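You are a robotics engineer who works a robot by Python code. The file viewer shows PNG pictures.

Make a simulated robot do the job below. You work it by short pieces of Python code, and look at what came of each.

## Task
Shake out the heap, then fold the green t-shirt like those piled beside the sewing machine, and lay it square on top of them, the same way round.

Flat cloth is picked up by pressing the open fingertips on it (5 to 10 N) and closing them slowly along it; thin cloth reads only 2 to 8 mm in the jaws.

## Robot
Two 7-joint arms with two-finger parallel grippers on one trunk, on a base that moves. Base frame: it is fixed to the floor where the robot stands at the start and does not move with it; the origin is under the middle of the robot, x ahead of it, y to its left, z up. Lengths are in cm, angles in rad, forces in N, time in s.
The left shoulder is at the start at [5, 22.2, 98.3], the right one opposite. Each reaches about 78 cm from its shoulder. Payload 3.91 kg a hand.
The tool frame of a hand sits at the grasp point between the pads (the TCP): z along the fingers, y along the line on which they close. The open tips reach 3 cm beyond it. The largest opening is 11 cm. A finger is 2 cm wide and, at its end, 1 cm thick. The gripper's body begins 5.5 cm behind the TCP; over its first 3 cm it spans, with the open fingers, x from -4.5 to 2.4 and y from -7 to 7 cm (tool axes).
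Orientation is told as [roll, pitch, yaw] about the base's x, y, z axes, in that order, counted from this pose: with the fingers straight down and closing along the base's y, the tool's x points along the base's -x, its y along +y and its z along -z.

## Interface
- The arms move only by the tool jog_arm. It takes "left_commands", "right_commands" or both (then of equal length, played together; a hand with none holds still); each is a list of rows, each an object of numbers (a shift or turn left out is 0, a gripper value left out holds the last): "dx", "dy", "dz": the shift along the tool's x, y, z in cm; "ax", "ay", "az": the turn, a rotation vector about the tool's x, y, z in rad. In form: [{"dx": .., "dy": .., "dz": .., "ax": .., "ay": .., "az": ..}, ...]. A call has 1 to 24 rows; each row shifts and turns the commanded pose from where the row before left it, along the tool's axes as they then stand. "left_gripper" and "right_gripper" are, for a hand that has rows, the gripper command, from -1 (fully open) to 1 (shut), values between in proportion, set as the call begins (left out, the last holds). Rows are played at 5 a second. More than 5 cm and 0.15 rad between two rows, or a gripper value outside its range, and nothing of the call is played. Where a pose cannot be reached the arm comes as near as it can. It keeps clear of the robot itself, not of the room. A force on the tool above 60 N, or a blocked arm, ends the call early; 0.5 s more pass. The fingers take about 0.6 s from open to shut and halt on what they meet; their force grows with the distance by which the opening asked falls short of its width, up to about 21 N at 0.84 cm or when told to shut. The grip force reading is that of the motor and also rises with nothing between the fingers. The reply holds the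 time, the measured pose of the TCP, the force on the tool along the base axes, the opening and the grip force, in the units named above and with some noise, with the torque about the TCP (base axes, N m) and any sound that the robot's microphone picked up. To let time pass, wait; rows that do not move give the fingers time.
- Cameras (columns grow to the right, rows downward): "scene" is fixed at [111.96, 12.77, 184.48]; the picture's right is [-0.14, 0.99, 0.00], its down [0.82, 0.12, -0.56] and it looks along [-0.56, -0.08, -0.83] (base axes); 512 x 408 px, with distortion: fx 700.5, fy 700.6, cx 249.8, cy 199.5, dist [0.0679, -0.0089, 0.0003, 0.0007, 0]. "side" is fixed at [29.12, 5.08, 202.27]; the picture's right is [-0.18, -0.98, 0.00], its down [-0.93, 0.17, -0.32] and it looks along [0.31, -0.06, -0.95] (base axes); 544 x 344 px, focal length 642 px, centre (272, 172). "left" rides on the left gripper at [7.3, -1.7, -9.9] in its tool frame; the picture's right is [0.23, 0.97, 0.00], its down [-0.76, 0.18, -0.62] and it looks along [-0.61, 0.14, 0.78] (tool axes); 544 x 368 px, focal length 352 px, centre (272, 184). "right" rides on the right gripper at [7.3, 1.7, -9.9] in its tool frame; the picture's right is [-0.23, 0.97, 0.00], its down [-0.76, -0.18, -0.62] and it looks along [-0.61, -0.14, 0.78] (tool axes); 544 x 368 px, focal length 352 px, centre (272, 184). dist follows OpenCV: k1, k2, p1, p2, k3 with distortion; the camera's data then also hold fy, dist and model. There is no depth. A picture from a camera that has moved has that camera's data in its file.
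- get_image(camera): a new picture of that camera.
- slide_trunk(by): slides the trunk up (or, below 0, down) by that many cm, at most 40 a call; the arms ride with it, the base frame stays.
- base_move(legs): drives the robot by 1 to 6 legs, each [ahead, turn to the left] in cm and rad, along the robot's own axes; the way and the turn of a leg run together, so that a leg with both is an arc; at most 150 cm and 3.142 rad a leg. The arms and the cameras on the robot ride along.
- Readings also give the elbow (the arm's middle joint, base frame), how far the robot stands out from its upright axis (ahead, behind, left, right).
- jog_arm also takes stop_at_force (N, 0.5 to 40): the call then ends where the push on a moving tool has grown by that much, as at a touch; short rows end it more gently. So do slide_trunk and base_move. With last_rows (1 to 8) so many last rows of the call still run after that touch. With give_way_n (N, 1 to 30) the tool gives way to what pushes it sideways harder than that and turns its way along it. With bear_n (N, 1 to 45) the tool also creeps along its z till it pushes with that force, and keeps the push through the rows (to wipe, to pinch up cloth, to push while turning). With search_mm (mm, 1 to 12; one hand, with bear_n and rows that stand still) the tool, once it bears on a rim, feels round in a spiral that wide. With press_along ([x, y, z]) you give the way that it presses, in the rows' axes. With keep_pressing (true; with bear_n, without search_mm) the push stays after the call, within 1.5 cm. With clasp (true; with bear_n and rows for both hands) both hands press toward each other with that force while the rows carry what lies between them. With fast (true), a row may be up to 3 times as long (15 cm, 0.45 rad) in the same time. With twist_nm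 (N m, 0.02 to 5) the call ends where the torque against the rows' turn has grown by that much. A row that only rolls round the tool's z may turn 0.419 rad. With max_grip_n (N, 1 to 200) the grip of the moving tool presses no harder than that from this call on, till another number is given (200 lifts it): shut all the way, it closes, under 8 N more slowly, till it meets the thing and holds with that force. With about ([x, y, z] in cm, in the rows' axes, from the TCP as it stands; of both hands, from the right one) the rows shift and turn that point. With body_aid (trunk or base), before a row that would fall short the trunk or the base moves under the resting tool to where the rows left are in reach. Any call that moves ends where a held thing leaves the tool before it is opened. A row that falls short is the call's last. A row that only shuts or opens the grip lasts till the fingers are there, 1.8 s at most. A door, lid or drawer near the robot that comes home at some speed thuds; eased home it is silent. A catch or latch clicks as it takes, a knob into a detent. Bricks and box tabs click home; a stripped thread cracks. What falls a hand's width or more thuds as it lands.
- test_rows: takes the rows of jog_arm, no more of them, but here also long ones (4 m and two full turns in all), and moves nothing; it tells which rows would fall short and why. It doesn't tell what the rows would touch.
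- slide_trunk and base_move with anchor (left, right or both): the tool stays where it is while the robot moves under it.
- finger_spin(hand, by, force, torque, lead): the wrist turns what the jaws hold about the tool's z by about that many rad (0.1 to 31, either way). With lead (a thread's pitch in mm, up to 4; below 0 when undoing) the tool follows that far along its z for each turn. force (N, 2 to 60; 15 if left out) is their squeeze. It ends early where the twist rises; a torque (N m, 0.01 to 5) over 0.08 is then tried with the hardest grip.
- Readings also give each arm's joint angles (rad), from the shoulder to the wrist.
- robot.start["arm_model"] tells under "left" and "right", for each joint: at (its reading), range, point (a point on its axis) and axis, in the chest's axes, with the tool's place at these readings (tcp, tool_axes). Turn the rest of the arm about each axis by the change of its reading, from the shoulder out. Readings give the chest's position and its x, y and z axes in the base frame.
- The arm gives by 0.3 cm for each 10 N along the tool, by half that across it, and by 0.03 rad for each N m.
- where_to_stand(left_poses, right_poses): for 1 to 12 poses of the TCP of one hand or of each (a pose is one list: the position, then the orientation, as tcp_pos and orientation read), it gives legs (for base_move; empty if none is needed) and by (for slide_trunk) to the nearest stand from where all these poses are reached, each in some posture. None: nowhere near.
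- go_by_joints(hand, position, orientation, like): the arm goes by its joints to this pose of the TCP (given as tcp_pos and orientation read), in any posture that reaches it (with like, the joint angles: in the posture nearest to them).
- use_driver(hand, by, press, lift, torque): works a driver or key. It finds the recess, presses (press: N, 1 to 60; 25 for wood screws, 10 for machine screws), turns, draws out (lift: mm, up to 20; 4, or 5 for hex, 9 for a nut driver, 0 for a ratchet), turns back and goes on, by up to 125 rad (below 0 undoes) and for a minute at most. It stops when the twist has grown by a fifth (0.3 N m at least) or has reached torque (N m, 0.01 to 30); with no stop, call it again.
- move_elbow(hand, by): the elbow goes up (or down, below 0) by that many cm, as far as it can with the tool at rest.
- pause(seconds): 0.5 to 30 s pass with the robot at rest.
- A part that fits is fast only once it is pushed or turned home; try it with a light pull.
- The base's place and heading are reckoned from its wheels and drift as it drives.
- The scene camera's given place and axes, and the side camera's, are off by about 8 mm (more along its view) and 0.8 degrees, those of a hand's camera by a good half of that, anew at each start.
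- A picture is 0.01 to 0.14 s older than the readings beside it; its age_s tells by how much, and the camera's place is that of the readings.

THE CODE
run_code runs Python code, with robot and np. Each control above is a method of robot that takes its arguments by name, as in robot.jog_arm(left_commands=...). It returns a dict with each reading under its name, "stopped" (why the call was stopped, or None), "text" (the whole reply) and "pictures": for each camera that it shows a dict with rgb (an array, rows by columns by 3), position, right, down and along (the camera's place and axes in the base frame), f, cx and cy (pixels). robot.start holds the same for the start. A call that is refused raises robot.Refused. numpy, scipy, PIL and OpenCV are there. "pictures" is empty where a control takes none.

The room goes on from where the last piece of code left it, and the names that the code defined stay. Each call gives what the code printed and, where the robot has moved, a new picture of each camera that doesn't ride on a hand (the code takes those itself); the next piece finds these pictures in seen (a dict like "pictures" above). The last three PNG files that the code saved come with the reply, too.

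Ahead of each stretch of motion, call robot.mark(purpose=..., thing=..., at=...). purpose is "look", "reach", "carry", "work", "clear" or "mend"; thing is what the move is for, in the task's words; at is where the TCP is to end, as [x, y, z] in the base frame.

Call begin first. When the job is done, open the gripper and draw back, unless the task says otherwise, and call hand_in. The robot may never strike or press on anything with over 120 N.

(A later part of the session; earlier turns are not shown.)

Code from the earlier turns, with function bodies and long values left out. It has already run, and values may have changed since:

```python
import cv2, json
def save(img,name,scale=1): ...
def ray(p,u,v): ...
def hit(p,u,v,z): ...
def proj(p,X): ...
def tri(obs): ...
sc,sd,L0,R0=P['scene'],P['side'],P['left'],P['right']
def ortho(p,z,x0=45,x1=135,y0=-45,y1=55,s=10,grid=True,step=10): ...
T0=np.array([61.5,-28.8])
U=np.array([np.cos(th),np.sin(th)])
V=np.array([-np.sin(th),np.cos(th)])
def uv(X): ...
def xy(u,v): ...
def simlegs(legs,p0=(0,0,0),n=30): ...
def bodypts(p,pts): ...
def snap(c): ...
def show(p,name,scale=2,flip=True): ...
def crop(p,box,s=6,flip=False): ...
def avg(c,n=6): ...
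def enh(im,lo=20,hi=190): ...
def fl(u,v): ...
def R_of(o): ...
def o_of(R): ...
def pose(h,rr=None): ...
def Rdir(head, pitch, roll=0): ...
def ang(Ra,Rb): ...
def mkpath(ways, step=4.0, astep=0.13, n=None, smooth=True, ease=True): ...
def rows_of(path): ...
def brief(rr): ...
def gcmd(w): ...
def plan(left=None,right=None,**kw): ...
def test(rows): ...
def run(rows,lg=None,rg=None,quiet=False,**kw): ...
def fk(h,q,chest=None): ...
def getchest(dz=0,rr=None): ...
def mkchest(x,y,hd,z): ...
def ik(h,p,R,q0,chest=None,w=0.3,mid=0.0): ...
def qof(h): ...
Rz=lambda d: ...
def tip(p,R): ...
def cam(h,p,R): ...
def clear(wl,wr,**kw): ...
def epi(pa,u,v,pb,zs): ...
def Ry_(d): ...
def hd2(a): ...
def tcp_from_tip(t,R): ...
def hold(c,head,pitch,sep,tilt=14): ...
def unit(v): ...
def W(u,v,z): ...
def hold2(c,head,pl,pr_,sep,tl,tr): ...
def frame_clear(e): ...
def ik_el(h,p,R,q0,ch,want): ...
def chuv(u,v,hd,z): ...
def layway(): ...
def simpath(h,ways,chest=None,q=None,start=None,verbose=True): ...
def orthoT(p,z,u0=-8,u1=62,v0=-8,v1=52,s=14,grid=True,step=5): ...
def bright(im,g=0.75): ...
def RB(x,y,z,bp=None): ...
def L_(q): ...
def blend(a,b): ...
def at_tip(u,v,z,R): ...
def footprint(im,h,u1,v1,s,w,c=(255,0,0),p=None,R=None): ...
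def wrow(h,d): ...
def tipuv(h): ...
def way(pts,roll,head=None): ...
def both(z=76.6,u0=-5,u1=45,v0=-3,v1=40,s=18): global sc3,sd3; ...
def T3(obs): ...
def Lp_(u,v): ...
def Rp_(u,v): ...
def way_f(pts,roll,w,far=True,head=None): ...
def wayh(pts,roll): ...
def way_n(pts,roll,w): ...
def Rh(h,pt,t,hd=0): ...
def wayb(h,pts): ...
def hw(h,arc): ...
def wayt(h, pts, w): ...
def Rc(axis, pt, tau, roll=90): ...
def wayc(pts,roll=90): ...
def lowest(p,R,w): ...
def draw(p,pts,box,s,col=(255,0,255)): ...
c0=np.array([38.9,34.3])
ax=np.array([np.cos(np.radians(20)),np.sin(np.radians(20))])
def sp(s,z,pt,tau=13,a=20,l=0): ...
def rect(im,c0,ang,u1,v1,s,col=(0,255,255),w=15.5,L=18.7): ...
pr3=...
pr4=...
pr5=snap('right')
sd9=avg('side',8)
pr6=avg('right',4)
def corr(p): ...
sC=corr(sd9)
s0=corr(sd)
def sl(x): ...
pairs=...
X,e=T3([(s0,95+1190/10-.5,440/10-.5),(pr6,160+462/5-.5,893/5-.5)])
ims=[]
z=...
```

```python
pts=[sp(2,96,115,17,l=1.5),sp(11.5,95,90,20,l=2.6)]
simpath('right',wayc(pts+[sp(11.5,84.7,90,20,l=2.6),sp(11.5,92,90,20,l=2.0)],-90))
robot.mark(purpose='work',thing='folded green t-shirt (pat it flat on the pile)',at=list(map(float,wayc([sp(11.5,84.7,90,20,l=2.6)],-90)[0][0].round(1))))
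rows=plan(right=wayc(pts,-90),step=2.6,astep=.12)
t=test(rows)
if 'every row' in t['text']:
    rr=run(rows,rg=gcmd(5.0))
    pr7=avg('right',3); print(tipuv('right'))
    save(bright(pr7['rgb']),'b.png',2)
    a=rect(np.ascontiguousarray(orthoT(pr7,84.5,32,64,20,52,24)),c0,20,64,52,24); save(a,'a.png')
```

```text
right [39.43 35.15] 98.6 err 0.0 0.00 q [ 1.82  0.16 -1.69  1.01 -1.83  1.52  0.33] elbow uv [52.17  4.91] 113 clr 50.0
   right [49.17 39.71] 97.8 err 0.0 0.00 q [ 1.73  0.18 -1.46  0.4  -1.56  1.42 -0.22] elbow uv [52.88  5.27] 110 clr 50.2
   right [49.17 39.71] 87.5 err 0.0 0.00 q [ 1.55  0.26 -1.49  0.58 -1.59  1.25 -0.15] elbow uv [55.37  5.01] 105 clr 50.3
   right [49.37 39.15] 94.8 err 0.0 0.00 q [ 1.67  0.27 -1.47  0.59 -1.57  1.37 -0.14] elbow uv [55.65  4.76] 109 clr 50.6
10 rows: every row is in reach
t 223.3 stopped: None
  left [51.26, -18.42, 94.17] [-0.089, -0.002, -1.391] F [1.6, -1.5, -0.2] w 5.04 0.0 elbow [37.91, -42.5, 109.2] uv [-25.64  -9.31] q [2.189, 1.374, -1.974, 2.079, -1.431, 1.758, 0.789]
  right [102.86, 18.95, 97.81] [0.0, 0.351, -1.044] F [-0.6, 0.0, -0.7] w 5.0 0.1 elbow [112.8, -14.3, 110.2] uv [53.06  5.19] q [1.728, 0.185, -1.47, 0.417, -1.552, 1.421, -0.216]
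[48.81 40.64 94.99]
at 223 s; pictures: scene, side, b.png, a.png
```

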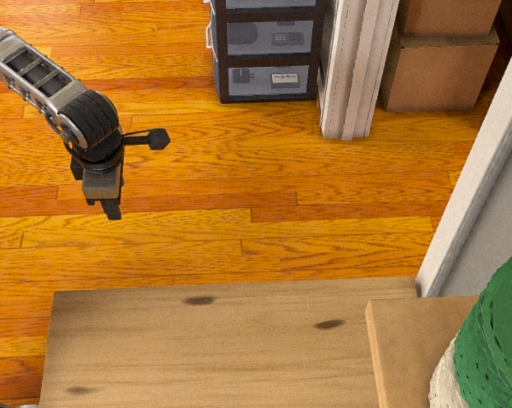

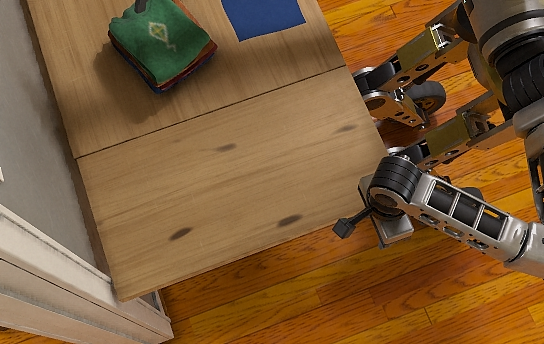

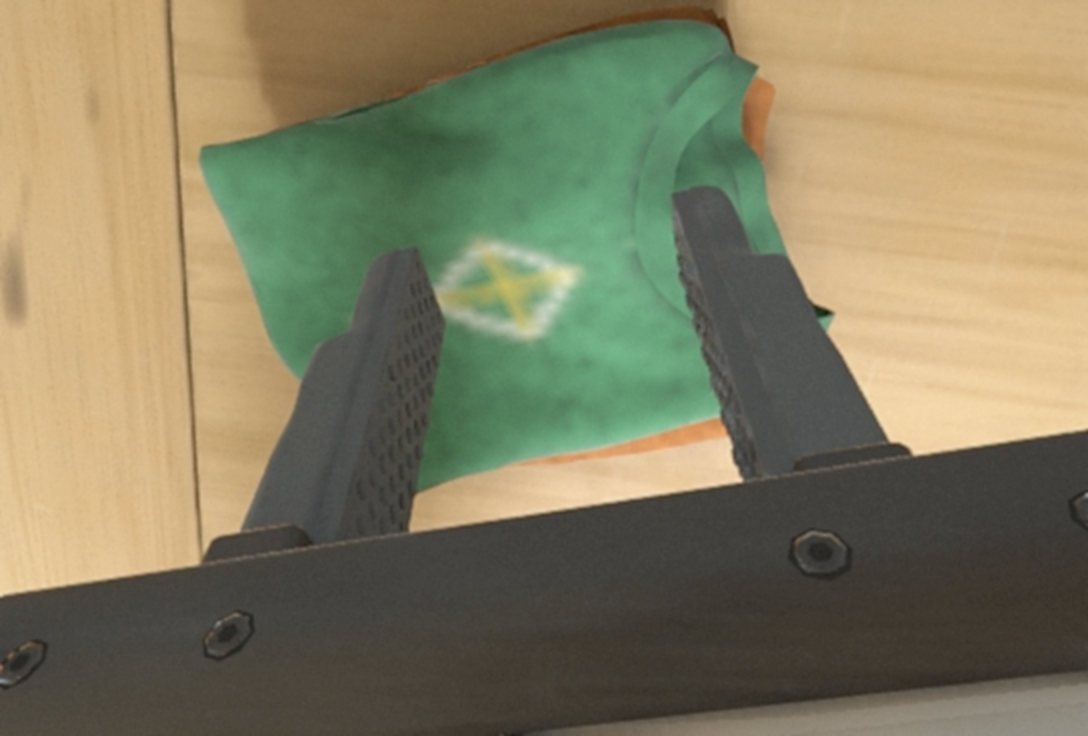

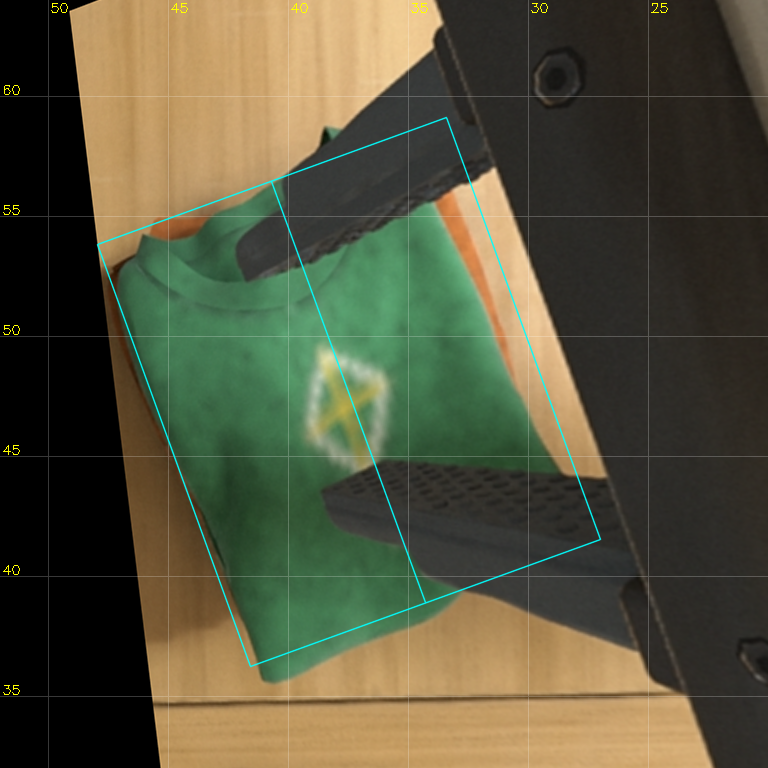

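```python
pr7=avg('right',8)
def orthoS(p,z,s0=-3,s1=22,l0=-10,l1=10,k=10):
    ss=s1-(np.arange(int((s1-s0)*k))+.5)/k; ls=l1-(np.arange(int((l1-l0)*k))+.5)/k
    A_,B_=np.meshgrid(ss,ls,indexing='ij'); n=np.array([-ax[1],ax[0]])
    UV=c0+A_[...,None]*ax+B_[...,None]*n
    XY=T0+UV[...,:1]*U+UV[...,1:]*V
    Wd=np.concatenate([XY,np.full(A_.shape+(1,),float(z))],-1)
    m=proj(p,Wd).astype(np.float32)
    return cv2.remap(np.ascontiguousarray(p['rgb']),m[...,0],m[...,1],cv2.INTER_CUBIC)
def hmap(pa,pb,zs=np.arange(82,88.01,.2)):
    sc=[]
    for z in zs:
        I=[orthoS(p,z).astype(np.float32) for p in (pa,pb)]
        g=[cv2.GaussianBlur(np.log(i[...,1]+5),(0,0),1.5)-cv2.GaussianBlur(np.log(i[...,1]+5),(0,0),7) for i in I]
        g=[np.clip(x,-.04,.04) for x in g]
        B=lambda x:cv2.GaussianBlur(x,(0,0),9)
        sc.append(B(g[0]*g[1])/np.sqrt(B(g[0]**2)*B(g[1]**2)+1e-12))
    sc=np.array(sc); return zs[sc.argmax(0)],sc.max(0)
H,Q=hmap(pr7,pr6)
print('     '+' '.join('%5d'%l for l in range(7,-8,-1)))
for s_ in range(17,-1,-1):
    print('%3d  '%s_+' '.join(('%5.1f'%H[int((22-s_)*10),int((10-l)*10)] if Q[int((22-s_)*10),int((10-l)*10)]>.55 else '    .') for l in range(7,-8,-1)))
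pairs={'kite c':((505,290),(848,270)),'kite top':((580,270),(935,235)),'kite L':((484,243),(870,158)),'kite R':((531,338),(845,400)),'collar R tip':((832,315),(1113,342))}
for k,(a,b) in pairs.items():
    X,e=T3([(pr7,a[0]/2-.5,a[1]/2-.5),(pr6,160+b[0]/5-.5,b[1]/5-.5)]); print(k,sl(X),e)
save(np.hstack([bright(orthoS(p,85,k=24)) for p in (pr7,pr6,sC)]),'a.png')
```

```text
7     6     5     4     3     2     1     0    -1    -2    -3    -4    -5    -6    -7
 17      .     .     .     .     .  87.6  87.4     .     .     .     .     .     .     .     .
 16      .     .     .     .     .  87.6  87.6  87.4  87.4  87.2  87.0     .     .  82.0     .
 15      .     .     .     .     .  87.6  87.6  87.4  87.4  87.2  87.0     .     .     .     .
 14      .     .     .     .     .  87.6  87.6  87.4  87.2  87.2  84.2     .     .     .     .
 13      .     .     .     .     .  87.6     .     .     .  84.6  84.6  84.6  86.0     .     .
 12      .     .     .     .     .     .     .     .  84.8  84.6  84.6  86.0  85.8     .     .
 11      .     .     .     .     .     .     .     .  84.8  84.6     .  86.6     .     .     .
 10      .     .     .     .     .     .     .  84.8  84.8  87.8  87.4  87.2     .     .     .
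  9      .     .  86.0     .     .     .     .  84.8  84.6  87.4  87.4  87.4     .     .     .
  8      .  87.2  86.0  85.8     .     .     .  84.8  84.6  87.4     .  85.2     .     .     .
  7      .  86.2  86.0     .     .     .     .     .     .     .     .     .     .     .     .
  6      .     .     .     .     .     .     .     .     .     .     .     .     .     .     .
  5      .     .     .     .     .  83.4     .     .     .     .     .     .     .     .     .
  4      .  82.6  83.0  83.2  83.4  83.4     .     .     .     .     .  87.2     .     .     .
  3      .     .     .  83.0  83.4  82.0     .     .     .     .     .     .     .     .     .
  2      .     .     .     .  82.0  82.0     .     .     .     .     .     .     .     .     .
  1      .  82.0     .     .     .     .     .     .     .     .     .     .     .     .     .
  0      .  82.0     .     .     .     .     .     .     .     .     .     .     .     .     .
kite c [ 8.77  0.52 85.16] [0.09, 0.09]
kite top [11.52  0.6  85.1 ] [0.01, 0.01]
kite L [ 8.59  2.28 85.99] [0.02, 0.02]
kite R [ 9.16 -1.64 84.4 ] [0.04, 0.04]
collar R tip [20.17 -3.22 83.61] [0.04, 0.04]
at 223 s; pictures: a.png
```

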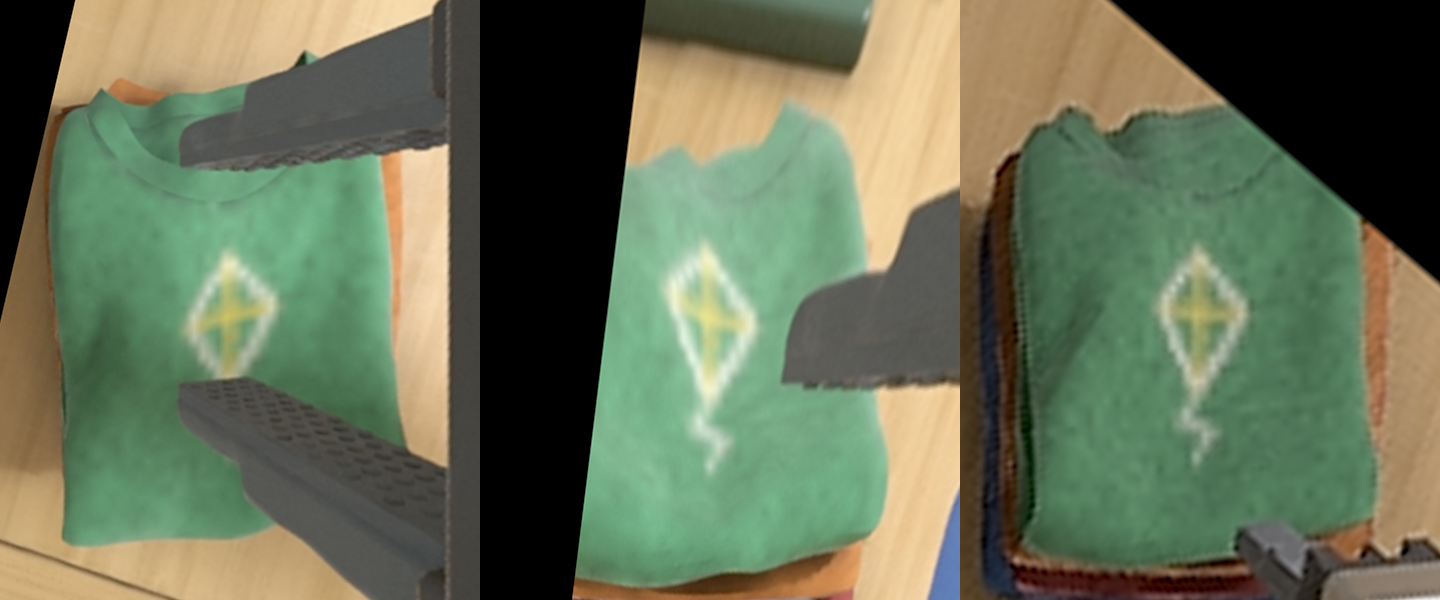

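```python
rows=plan(right=wayc([sp(10.6,87.2,90,20,l=3.0)],-90),step=2.2,astep=.1)
rr=run(rows,quiet=True)
rows=plan(right=wayc([sp(10.6,84.3,90,20,l=3.0)],-90),step=0.5,astep=.1)
rr=run(rows,stop_at_force=6)
print(tipuv('right'))
pr8=avg('right',3); sd10=avg('side',4)
save(bright(pr8['rgb']),'b.png',2); save(bright(crop(sd10,(95,0,230,105),8)),'a.png')
```

```text
t 226.5 stopped: None
  left [51.26, -18.43, 94.17] [-0.089, -0.002, -1.391] F [1.6, -1.3, 0.0] w 5.04 0.1 elbow [37.91, -42.5, 109.2] uv [-25.64  -9.31] q [2.189, 1.374, -1.974, 2.079, -1.431, 1.758, 0.789]
  right [101.84, 18.88, 87.21] [0.0, 0.347, -1.038] F [0.3, -0.3, -1.0] w 5.0 0.2 elbow [114.4, -14.0, 104.8] uv [54.68  5.2 ] q [1.546, 0.241, -1.501, 0.565, -1.588, 1.241, -0.143]
[47.79 40.74 84.39]
at 227 s; pictures: scene, side, b.png, a.png
```

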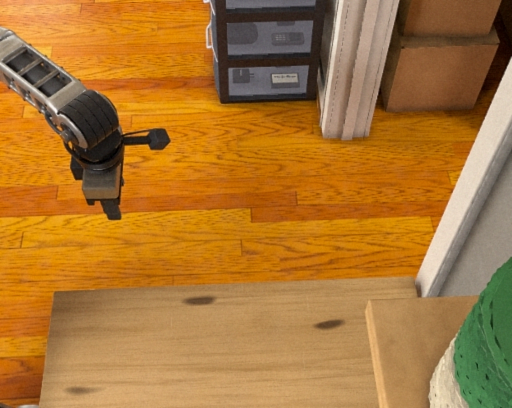

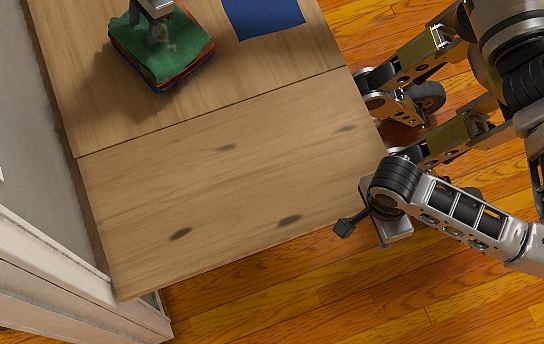

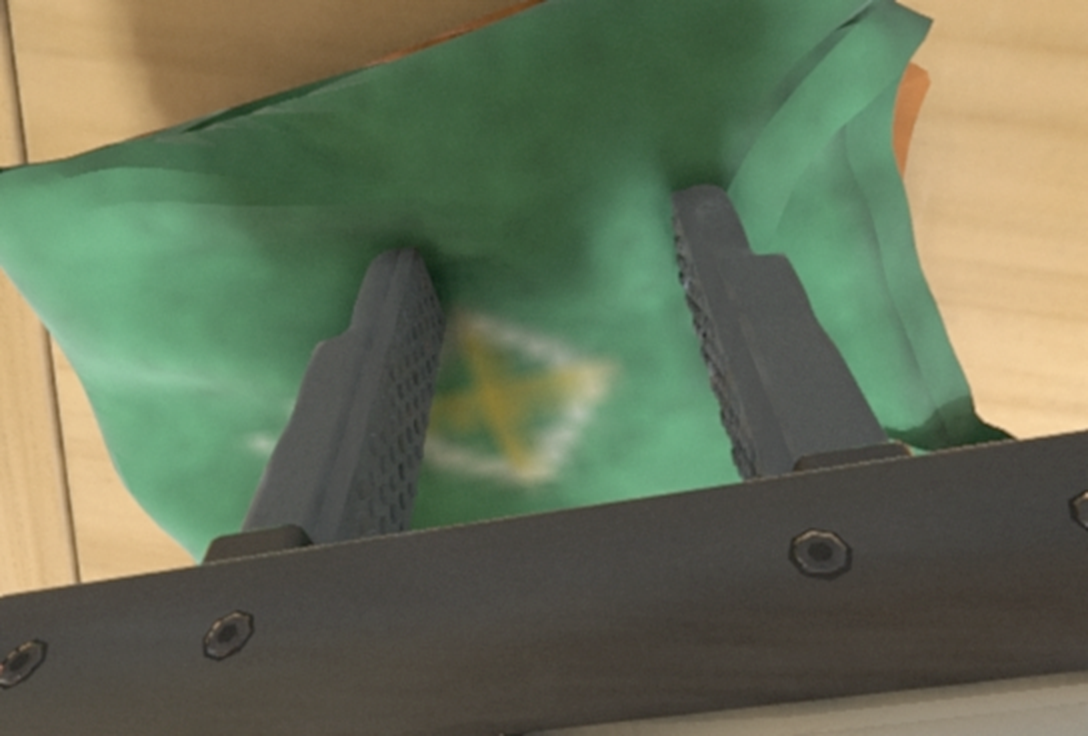

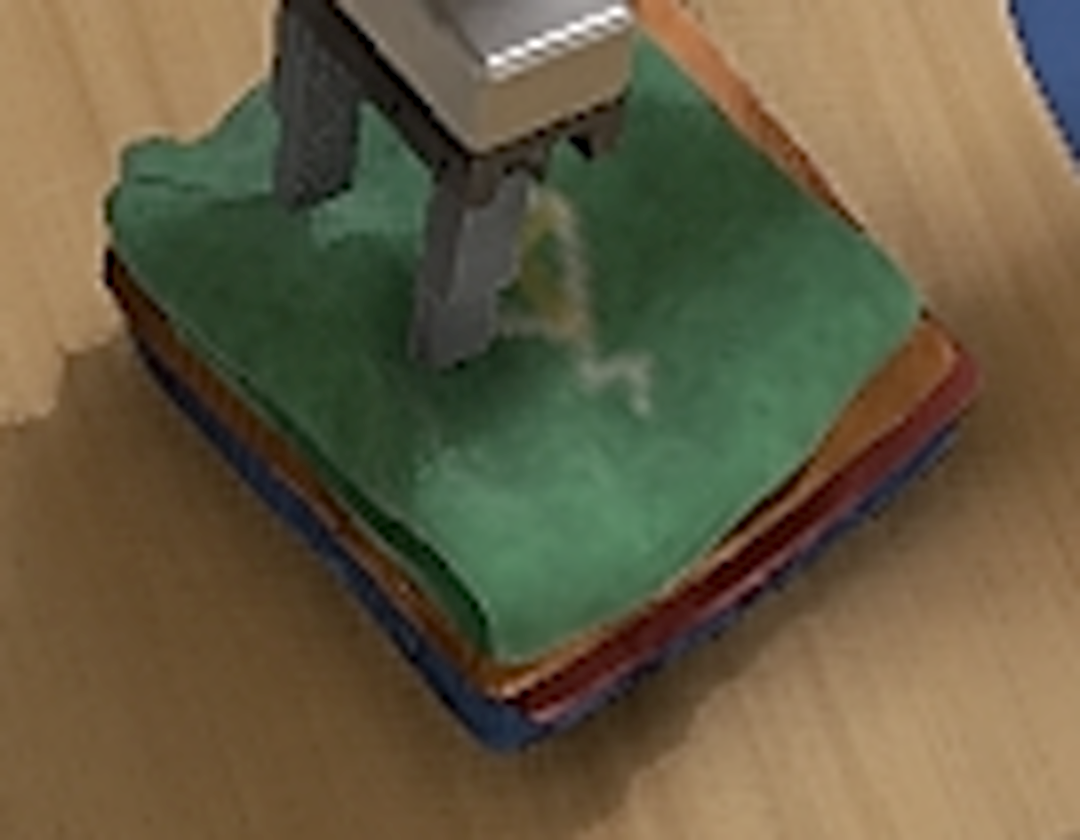

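```python
rr=run({'right':[wrow('right',[0,0,-0.3])]*4},stop_at_force=5,quiet=True); print(tipuv('right'),rr['right_wrist_force'],rr['stopped'])
pts=[sp(10.6,90,90,20,l=3.0),sp(9,96,92,22,l=0.0)]
fin=wayc([(40,14,100,12,95,15)],-90)
robot.mark(purpose='clear',thing='folded green t-shirt',at=list(map(float,fin[0][0].round(1))))
rows=plan(right=wayc(pts,-90),step=2.2,astep=.1)
t=test(rows)
if 'every row' in t['text']:
    rr=run(rows)
    pr9=avg('right',4); sd11=avg('side',6); print(tipuv('right'))
    save(bright(pr9['rgb']),'b.png',2); save(np.hstack([bright(crop(sd9,(95,0,230,105),6)),bright(crop(sd11,(95,0,230,105),6))]),'a.png')
    save(np.hstack([bright(orthoS(p,84.5,k=24)) for p in (pr7,pr9,corr(sd11))]),'c.png')
```

```text
t: 228.2
left_tcp_pos: [51.26, -18.45, 94.17]
left_orientation: [-0.089, -0.002, -1.391]
left_wrist_force: [1.7, -1.4, -0.3]
left_torque: [0.08, 0.32, 0.02]
left_grip_width: 5.04
left_grasp_force: 0.1
left_joint angles: [2.189, 1.374, -1.974, 2.079, -1.431, 1.758, 0.789]
left_elbow: [37.91, -42.5, 109.2]
right_tcp_pos: [101.81, 18.9, 86.43]
right_orientation: [0.0, 0.347, -1.04]
right_wrist_force: [0.9, 2.2, 2.9]
right_torque: [-0.41, 0.15, 0.18]
right_grip_width: 5.0
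right_grasp_force: 0.0
right_joint angles: [1.532, 0.237, -1.503, 0.56, -1.592, 1.227, -0.145]
right_elbow: [114.4, -14.0, 104.4]
right joints allow a turn about the tool's z of: [3.142, -2.793]
trunk travel left (down, up): [-29.6, 18.6]
robot x, y, heading: [89.64, -50.27, 1.642]
stands out: [74.0, 29.0, 58.0, 33.0]
chest position: [89.69, -50.35, 105.41]
chest axes: [[-0.0745, 0.9972, 0.0004], [-0.9972, -0.0745, -0.0001], [0.0, -0.0004, 1.0]]
stops so far: 1
stopped in row 4 (right hand): the force on the tool changed by as much as was asked; the commanded pose now lies on the row's line, as far along as the tool got
[47.77 40.77 83.61] [0.9, 2.2, 2.9] stopped in row 4 (right hand): the force on the tool changed by as much as was asked; the commanded pose now lies on the row's line, as far along as the tool got
8 rows: every row is in reach
t 230.2 stopped: None
  left [51.26, -18.42, 94.17] [-0.089, -0.002, -1.391] F [1.1, -1.4, 0.0] w 5.04 0.0 elbow [37.91, -42.5, 109.2] uv [-25.64  -9.31] q [2.189, 1.374, -1.974, 2.079, -1.431, 1.758, 0.789]
  right [102.02, 15.38, 98.7] [0.037, 0.382, -1.03] F [0.8, 0.8, -0.6] w 5.0 0.1 elbow [119.5, -15.3, 110.2] uv [59.47  3.02] q [1.737, 0.412, -1.487, 0.932, -1.599, 1.401, 0.07]
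[47.41 37.39 95.92]
at 230 s; pictures: scene, side, b.png, a.png, c.png
```

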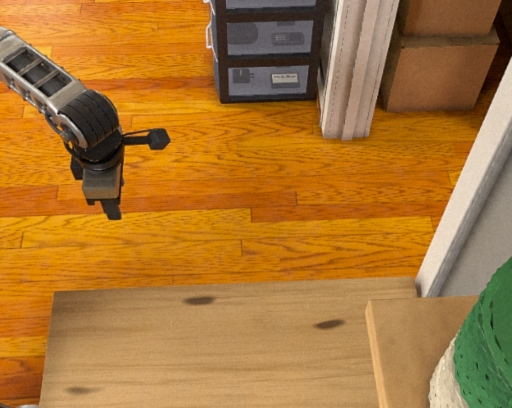

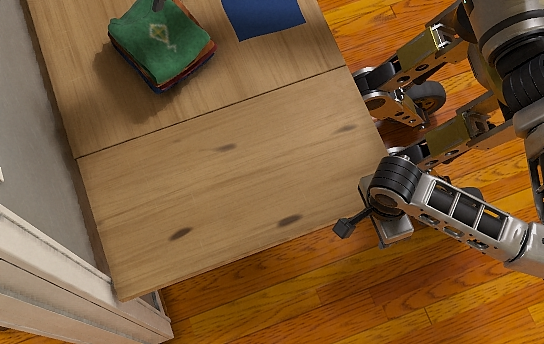

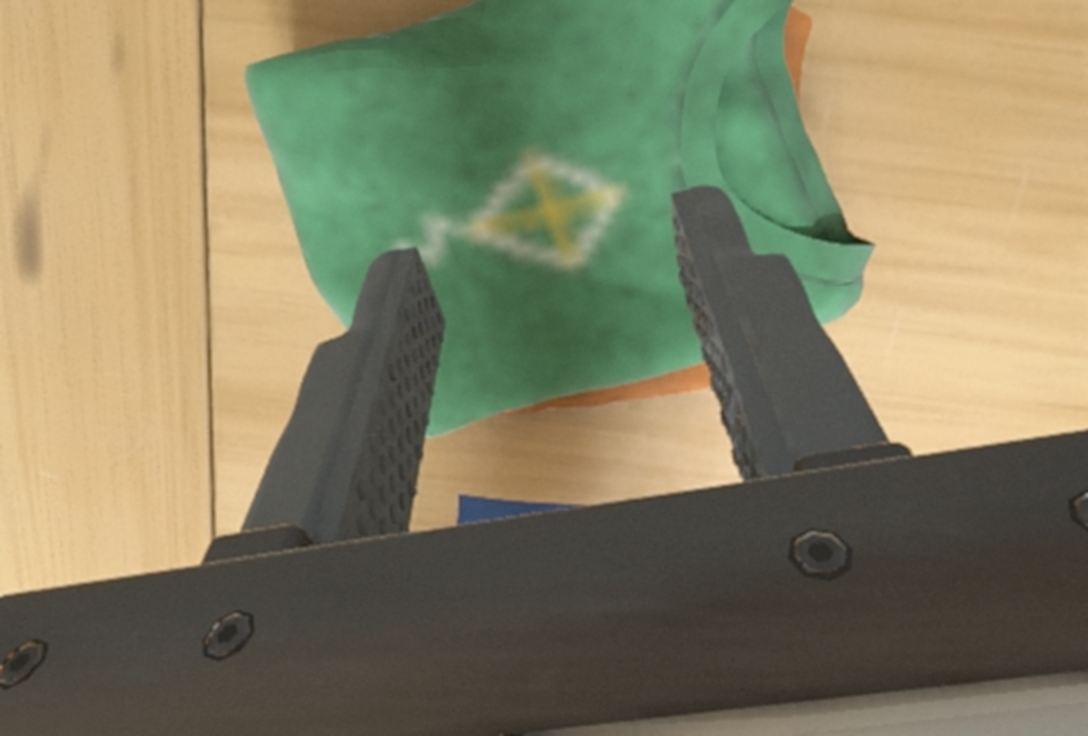

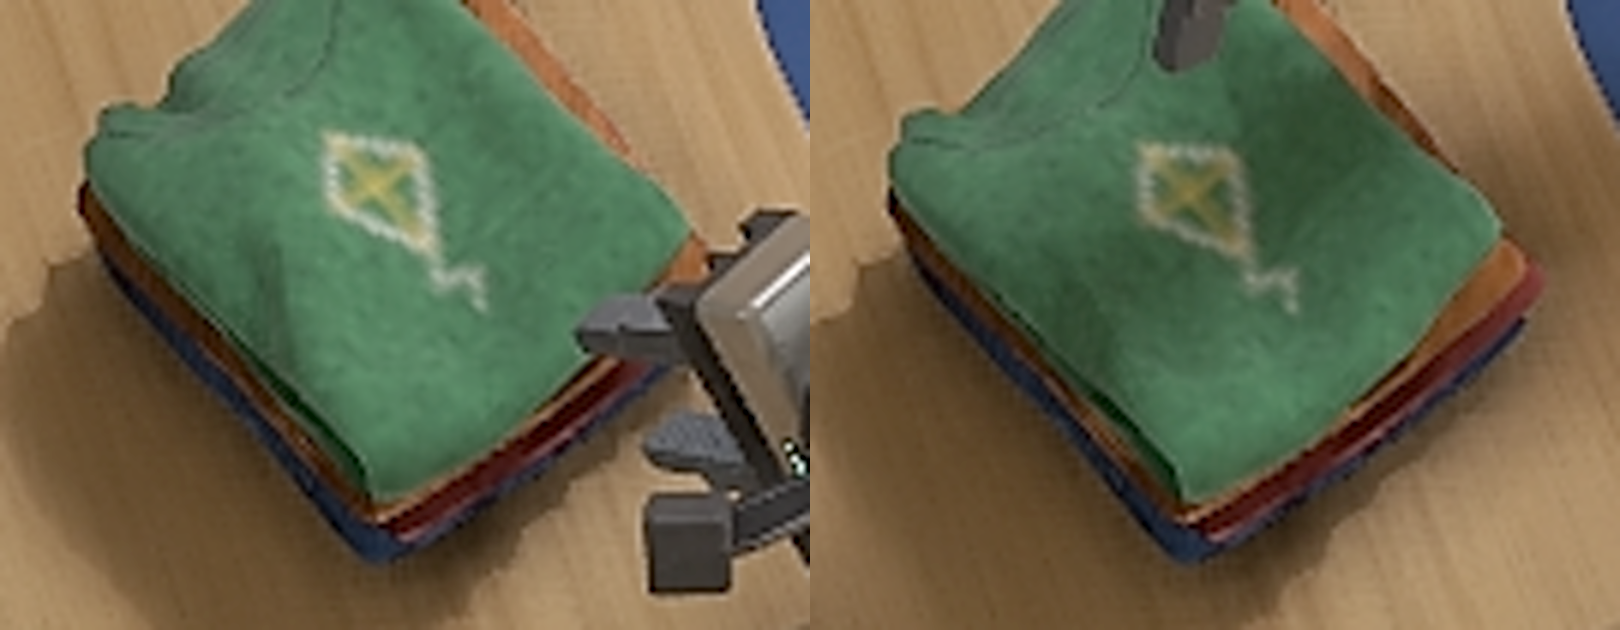

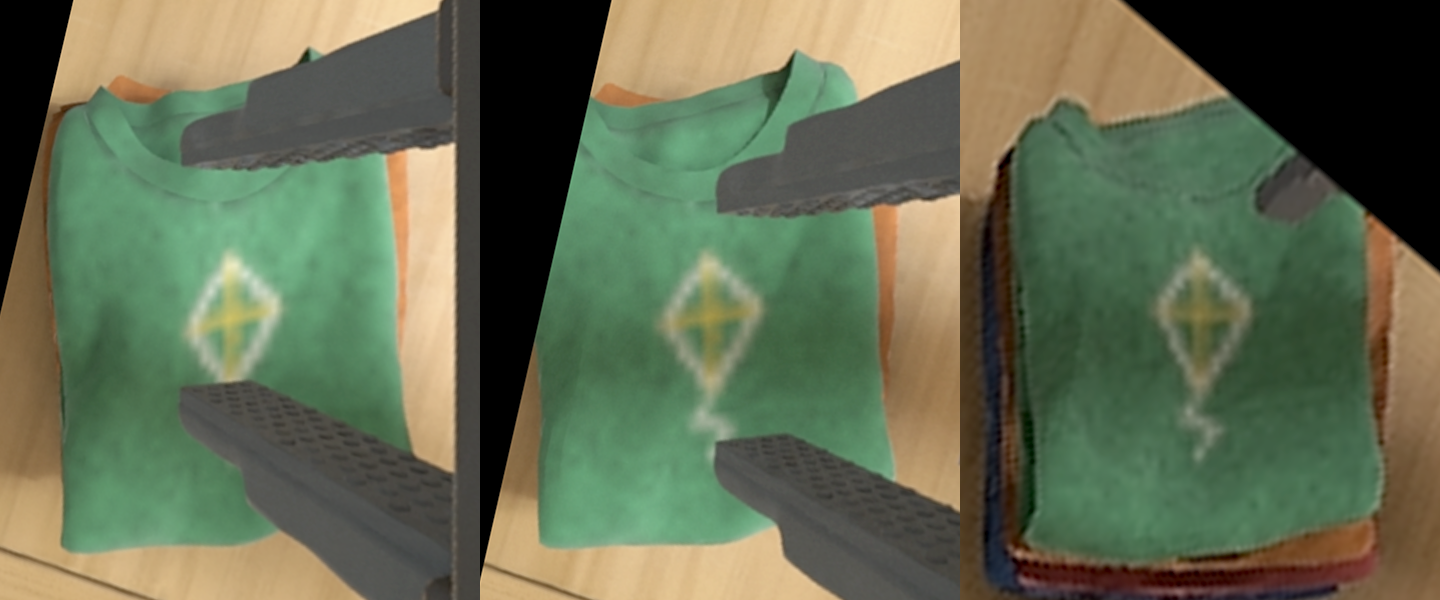

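```python
fin=wayc([(30,12,102,10,95,12)],-90)
robot.mark(purpose='clear',thing='folded green t-shirt',at=list(map(float,fin[0][0].round(1))))
rows=plan(right=fin,step=3.5,astep=.1)
t=test(rows)
if 'every row' in t['text']:
    rr=run(rows)
sd12=avg('side',6)
save(bright(sd12['rgb']),'b.png',2)
a=rect(np.ascontiguousarray(orthoT(sd12,84.3,30,62,20,52,22)),c0+[1.2,-.75],20,62,52,22)
b=rect(np.ascontiguousarray(orthoT(sd,82.8,30,62,20,52,22)),c0+[1.2,-.75],20,62,52,22)
save(np.hstack([bright(a),bright(b)]),'a.png')
```

```text
10 rows: every row is in reach
t 232.6 stopped: None
  left [51.26, -18.43, 94.17] [-0.089, -0.002, -1.393] F [1.1, -2.3, -0.7] w 5.04 0.0 elbow [37.91, -42.5, 109.2] uv [-25.64  -9.31] q [2.189, 1.372, -1.974, 2.079, -1.431, 1.758, 0.789]
  right [88.81, -12.41, 104.88] [0.089, 0.213, -1.201] F [-0.2, 1.0, 0.1] w 5.0 0.2 elbow [117.0, -17.0, 117.6] uv [56.71  1.79] q [1.997, 0.319, -1.421, 1.796, -1.339, 1.756, 1.222]
at 233 s; pictures: scene, side, b.png, a.png
```

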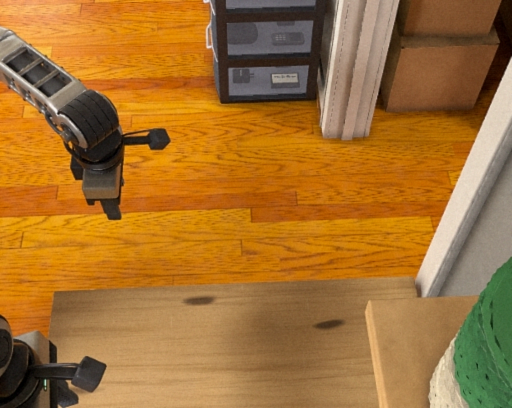

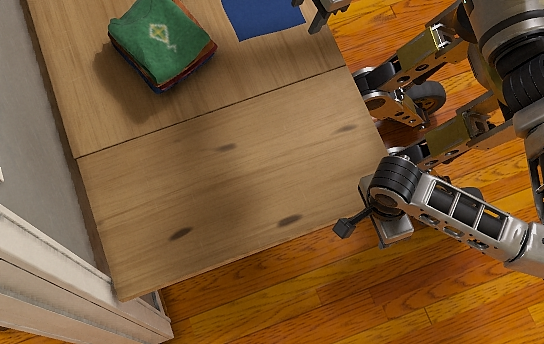

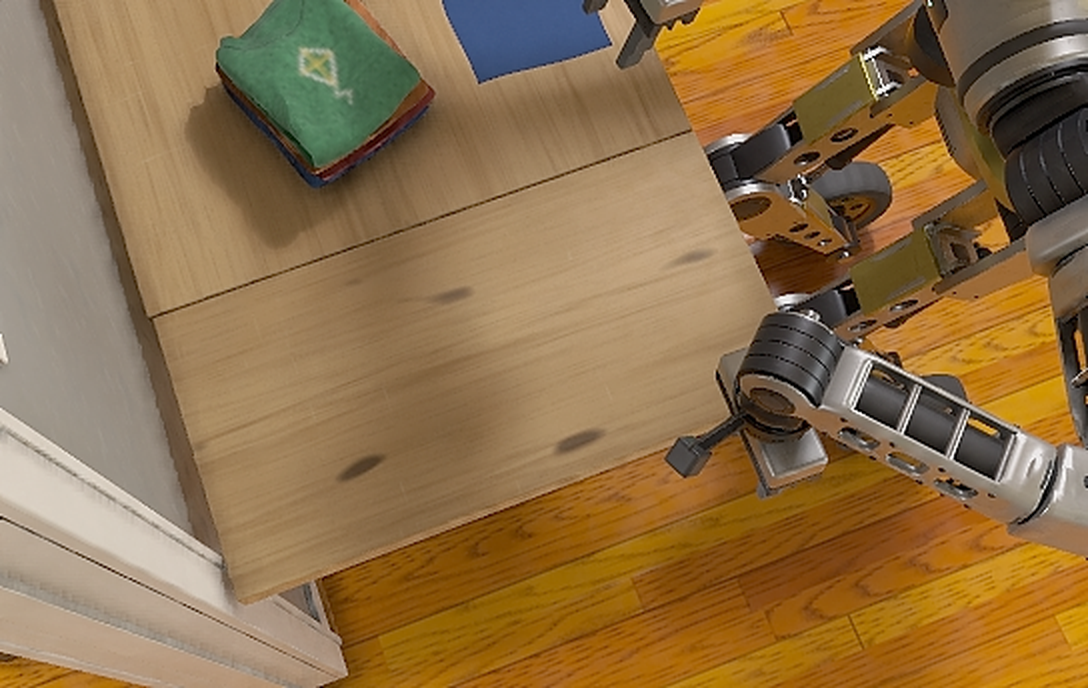

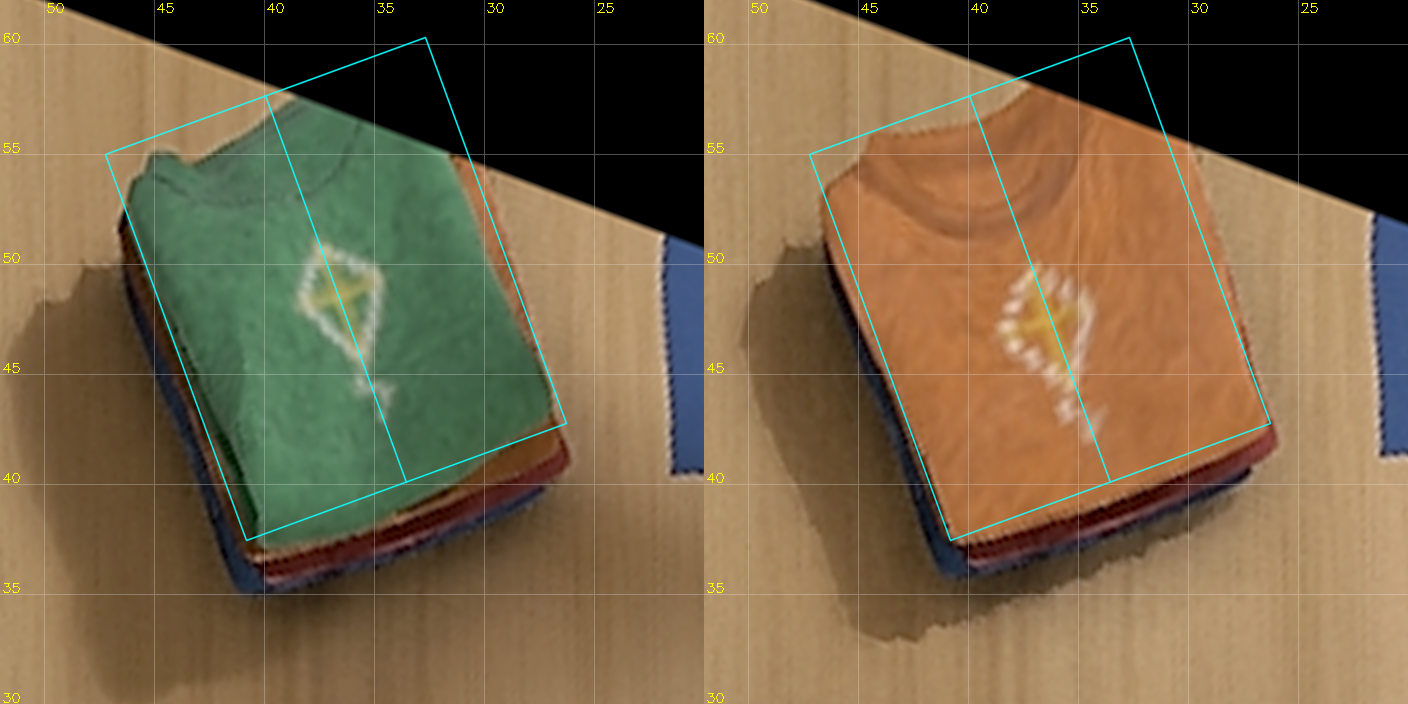

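Request:
hand_in()

```text
Handed in.
```

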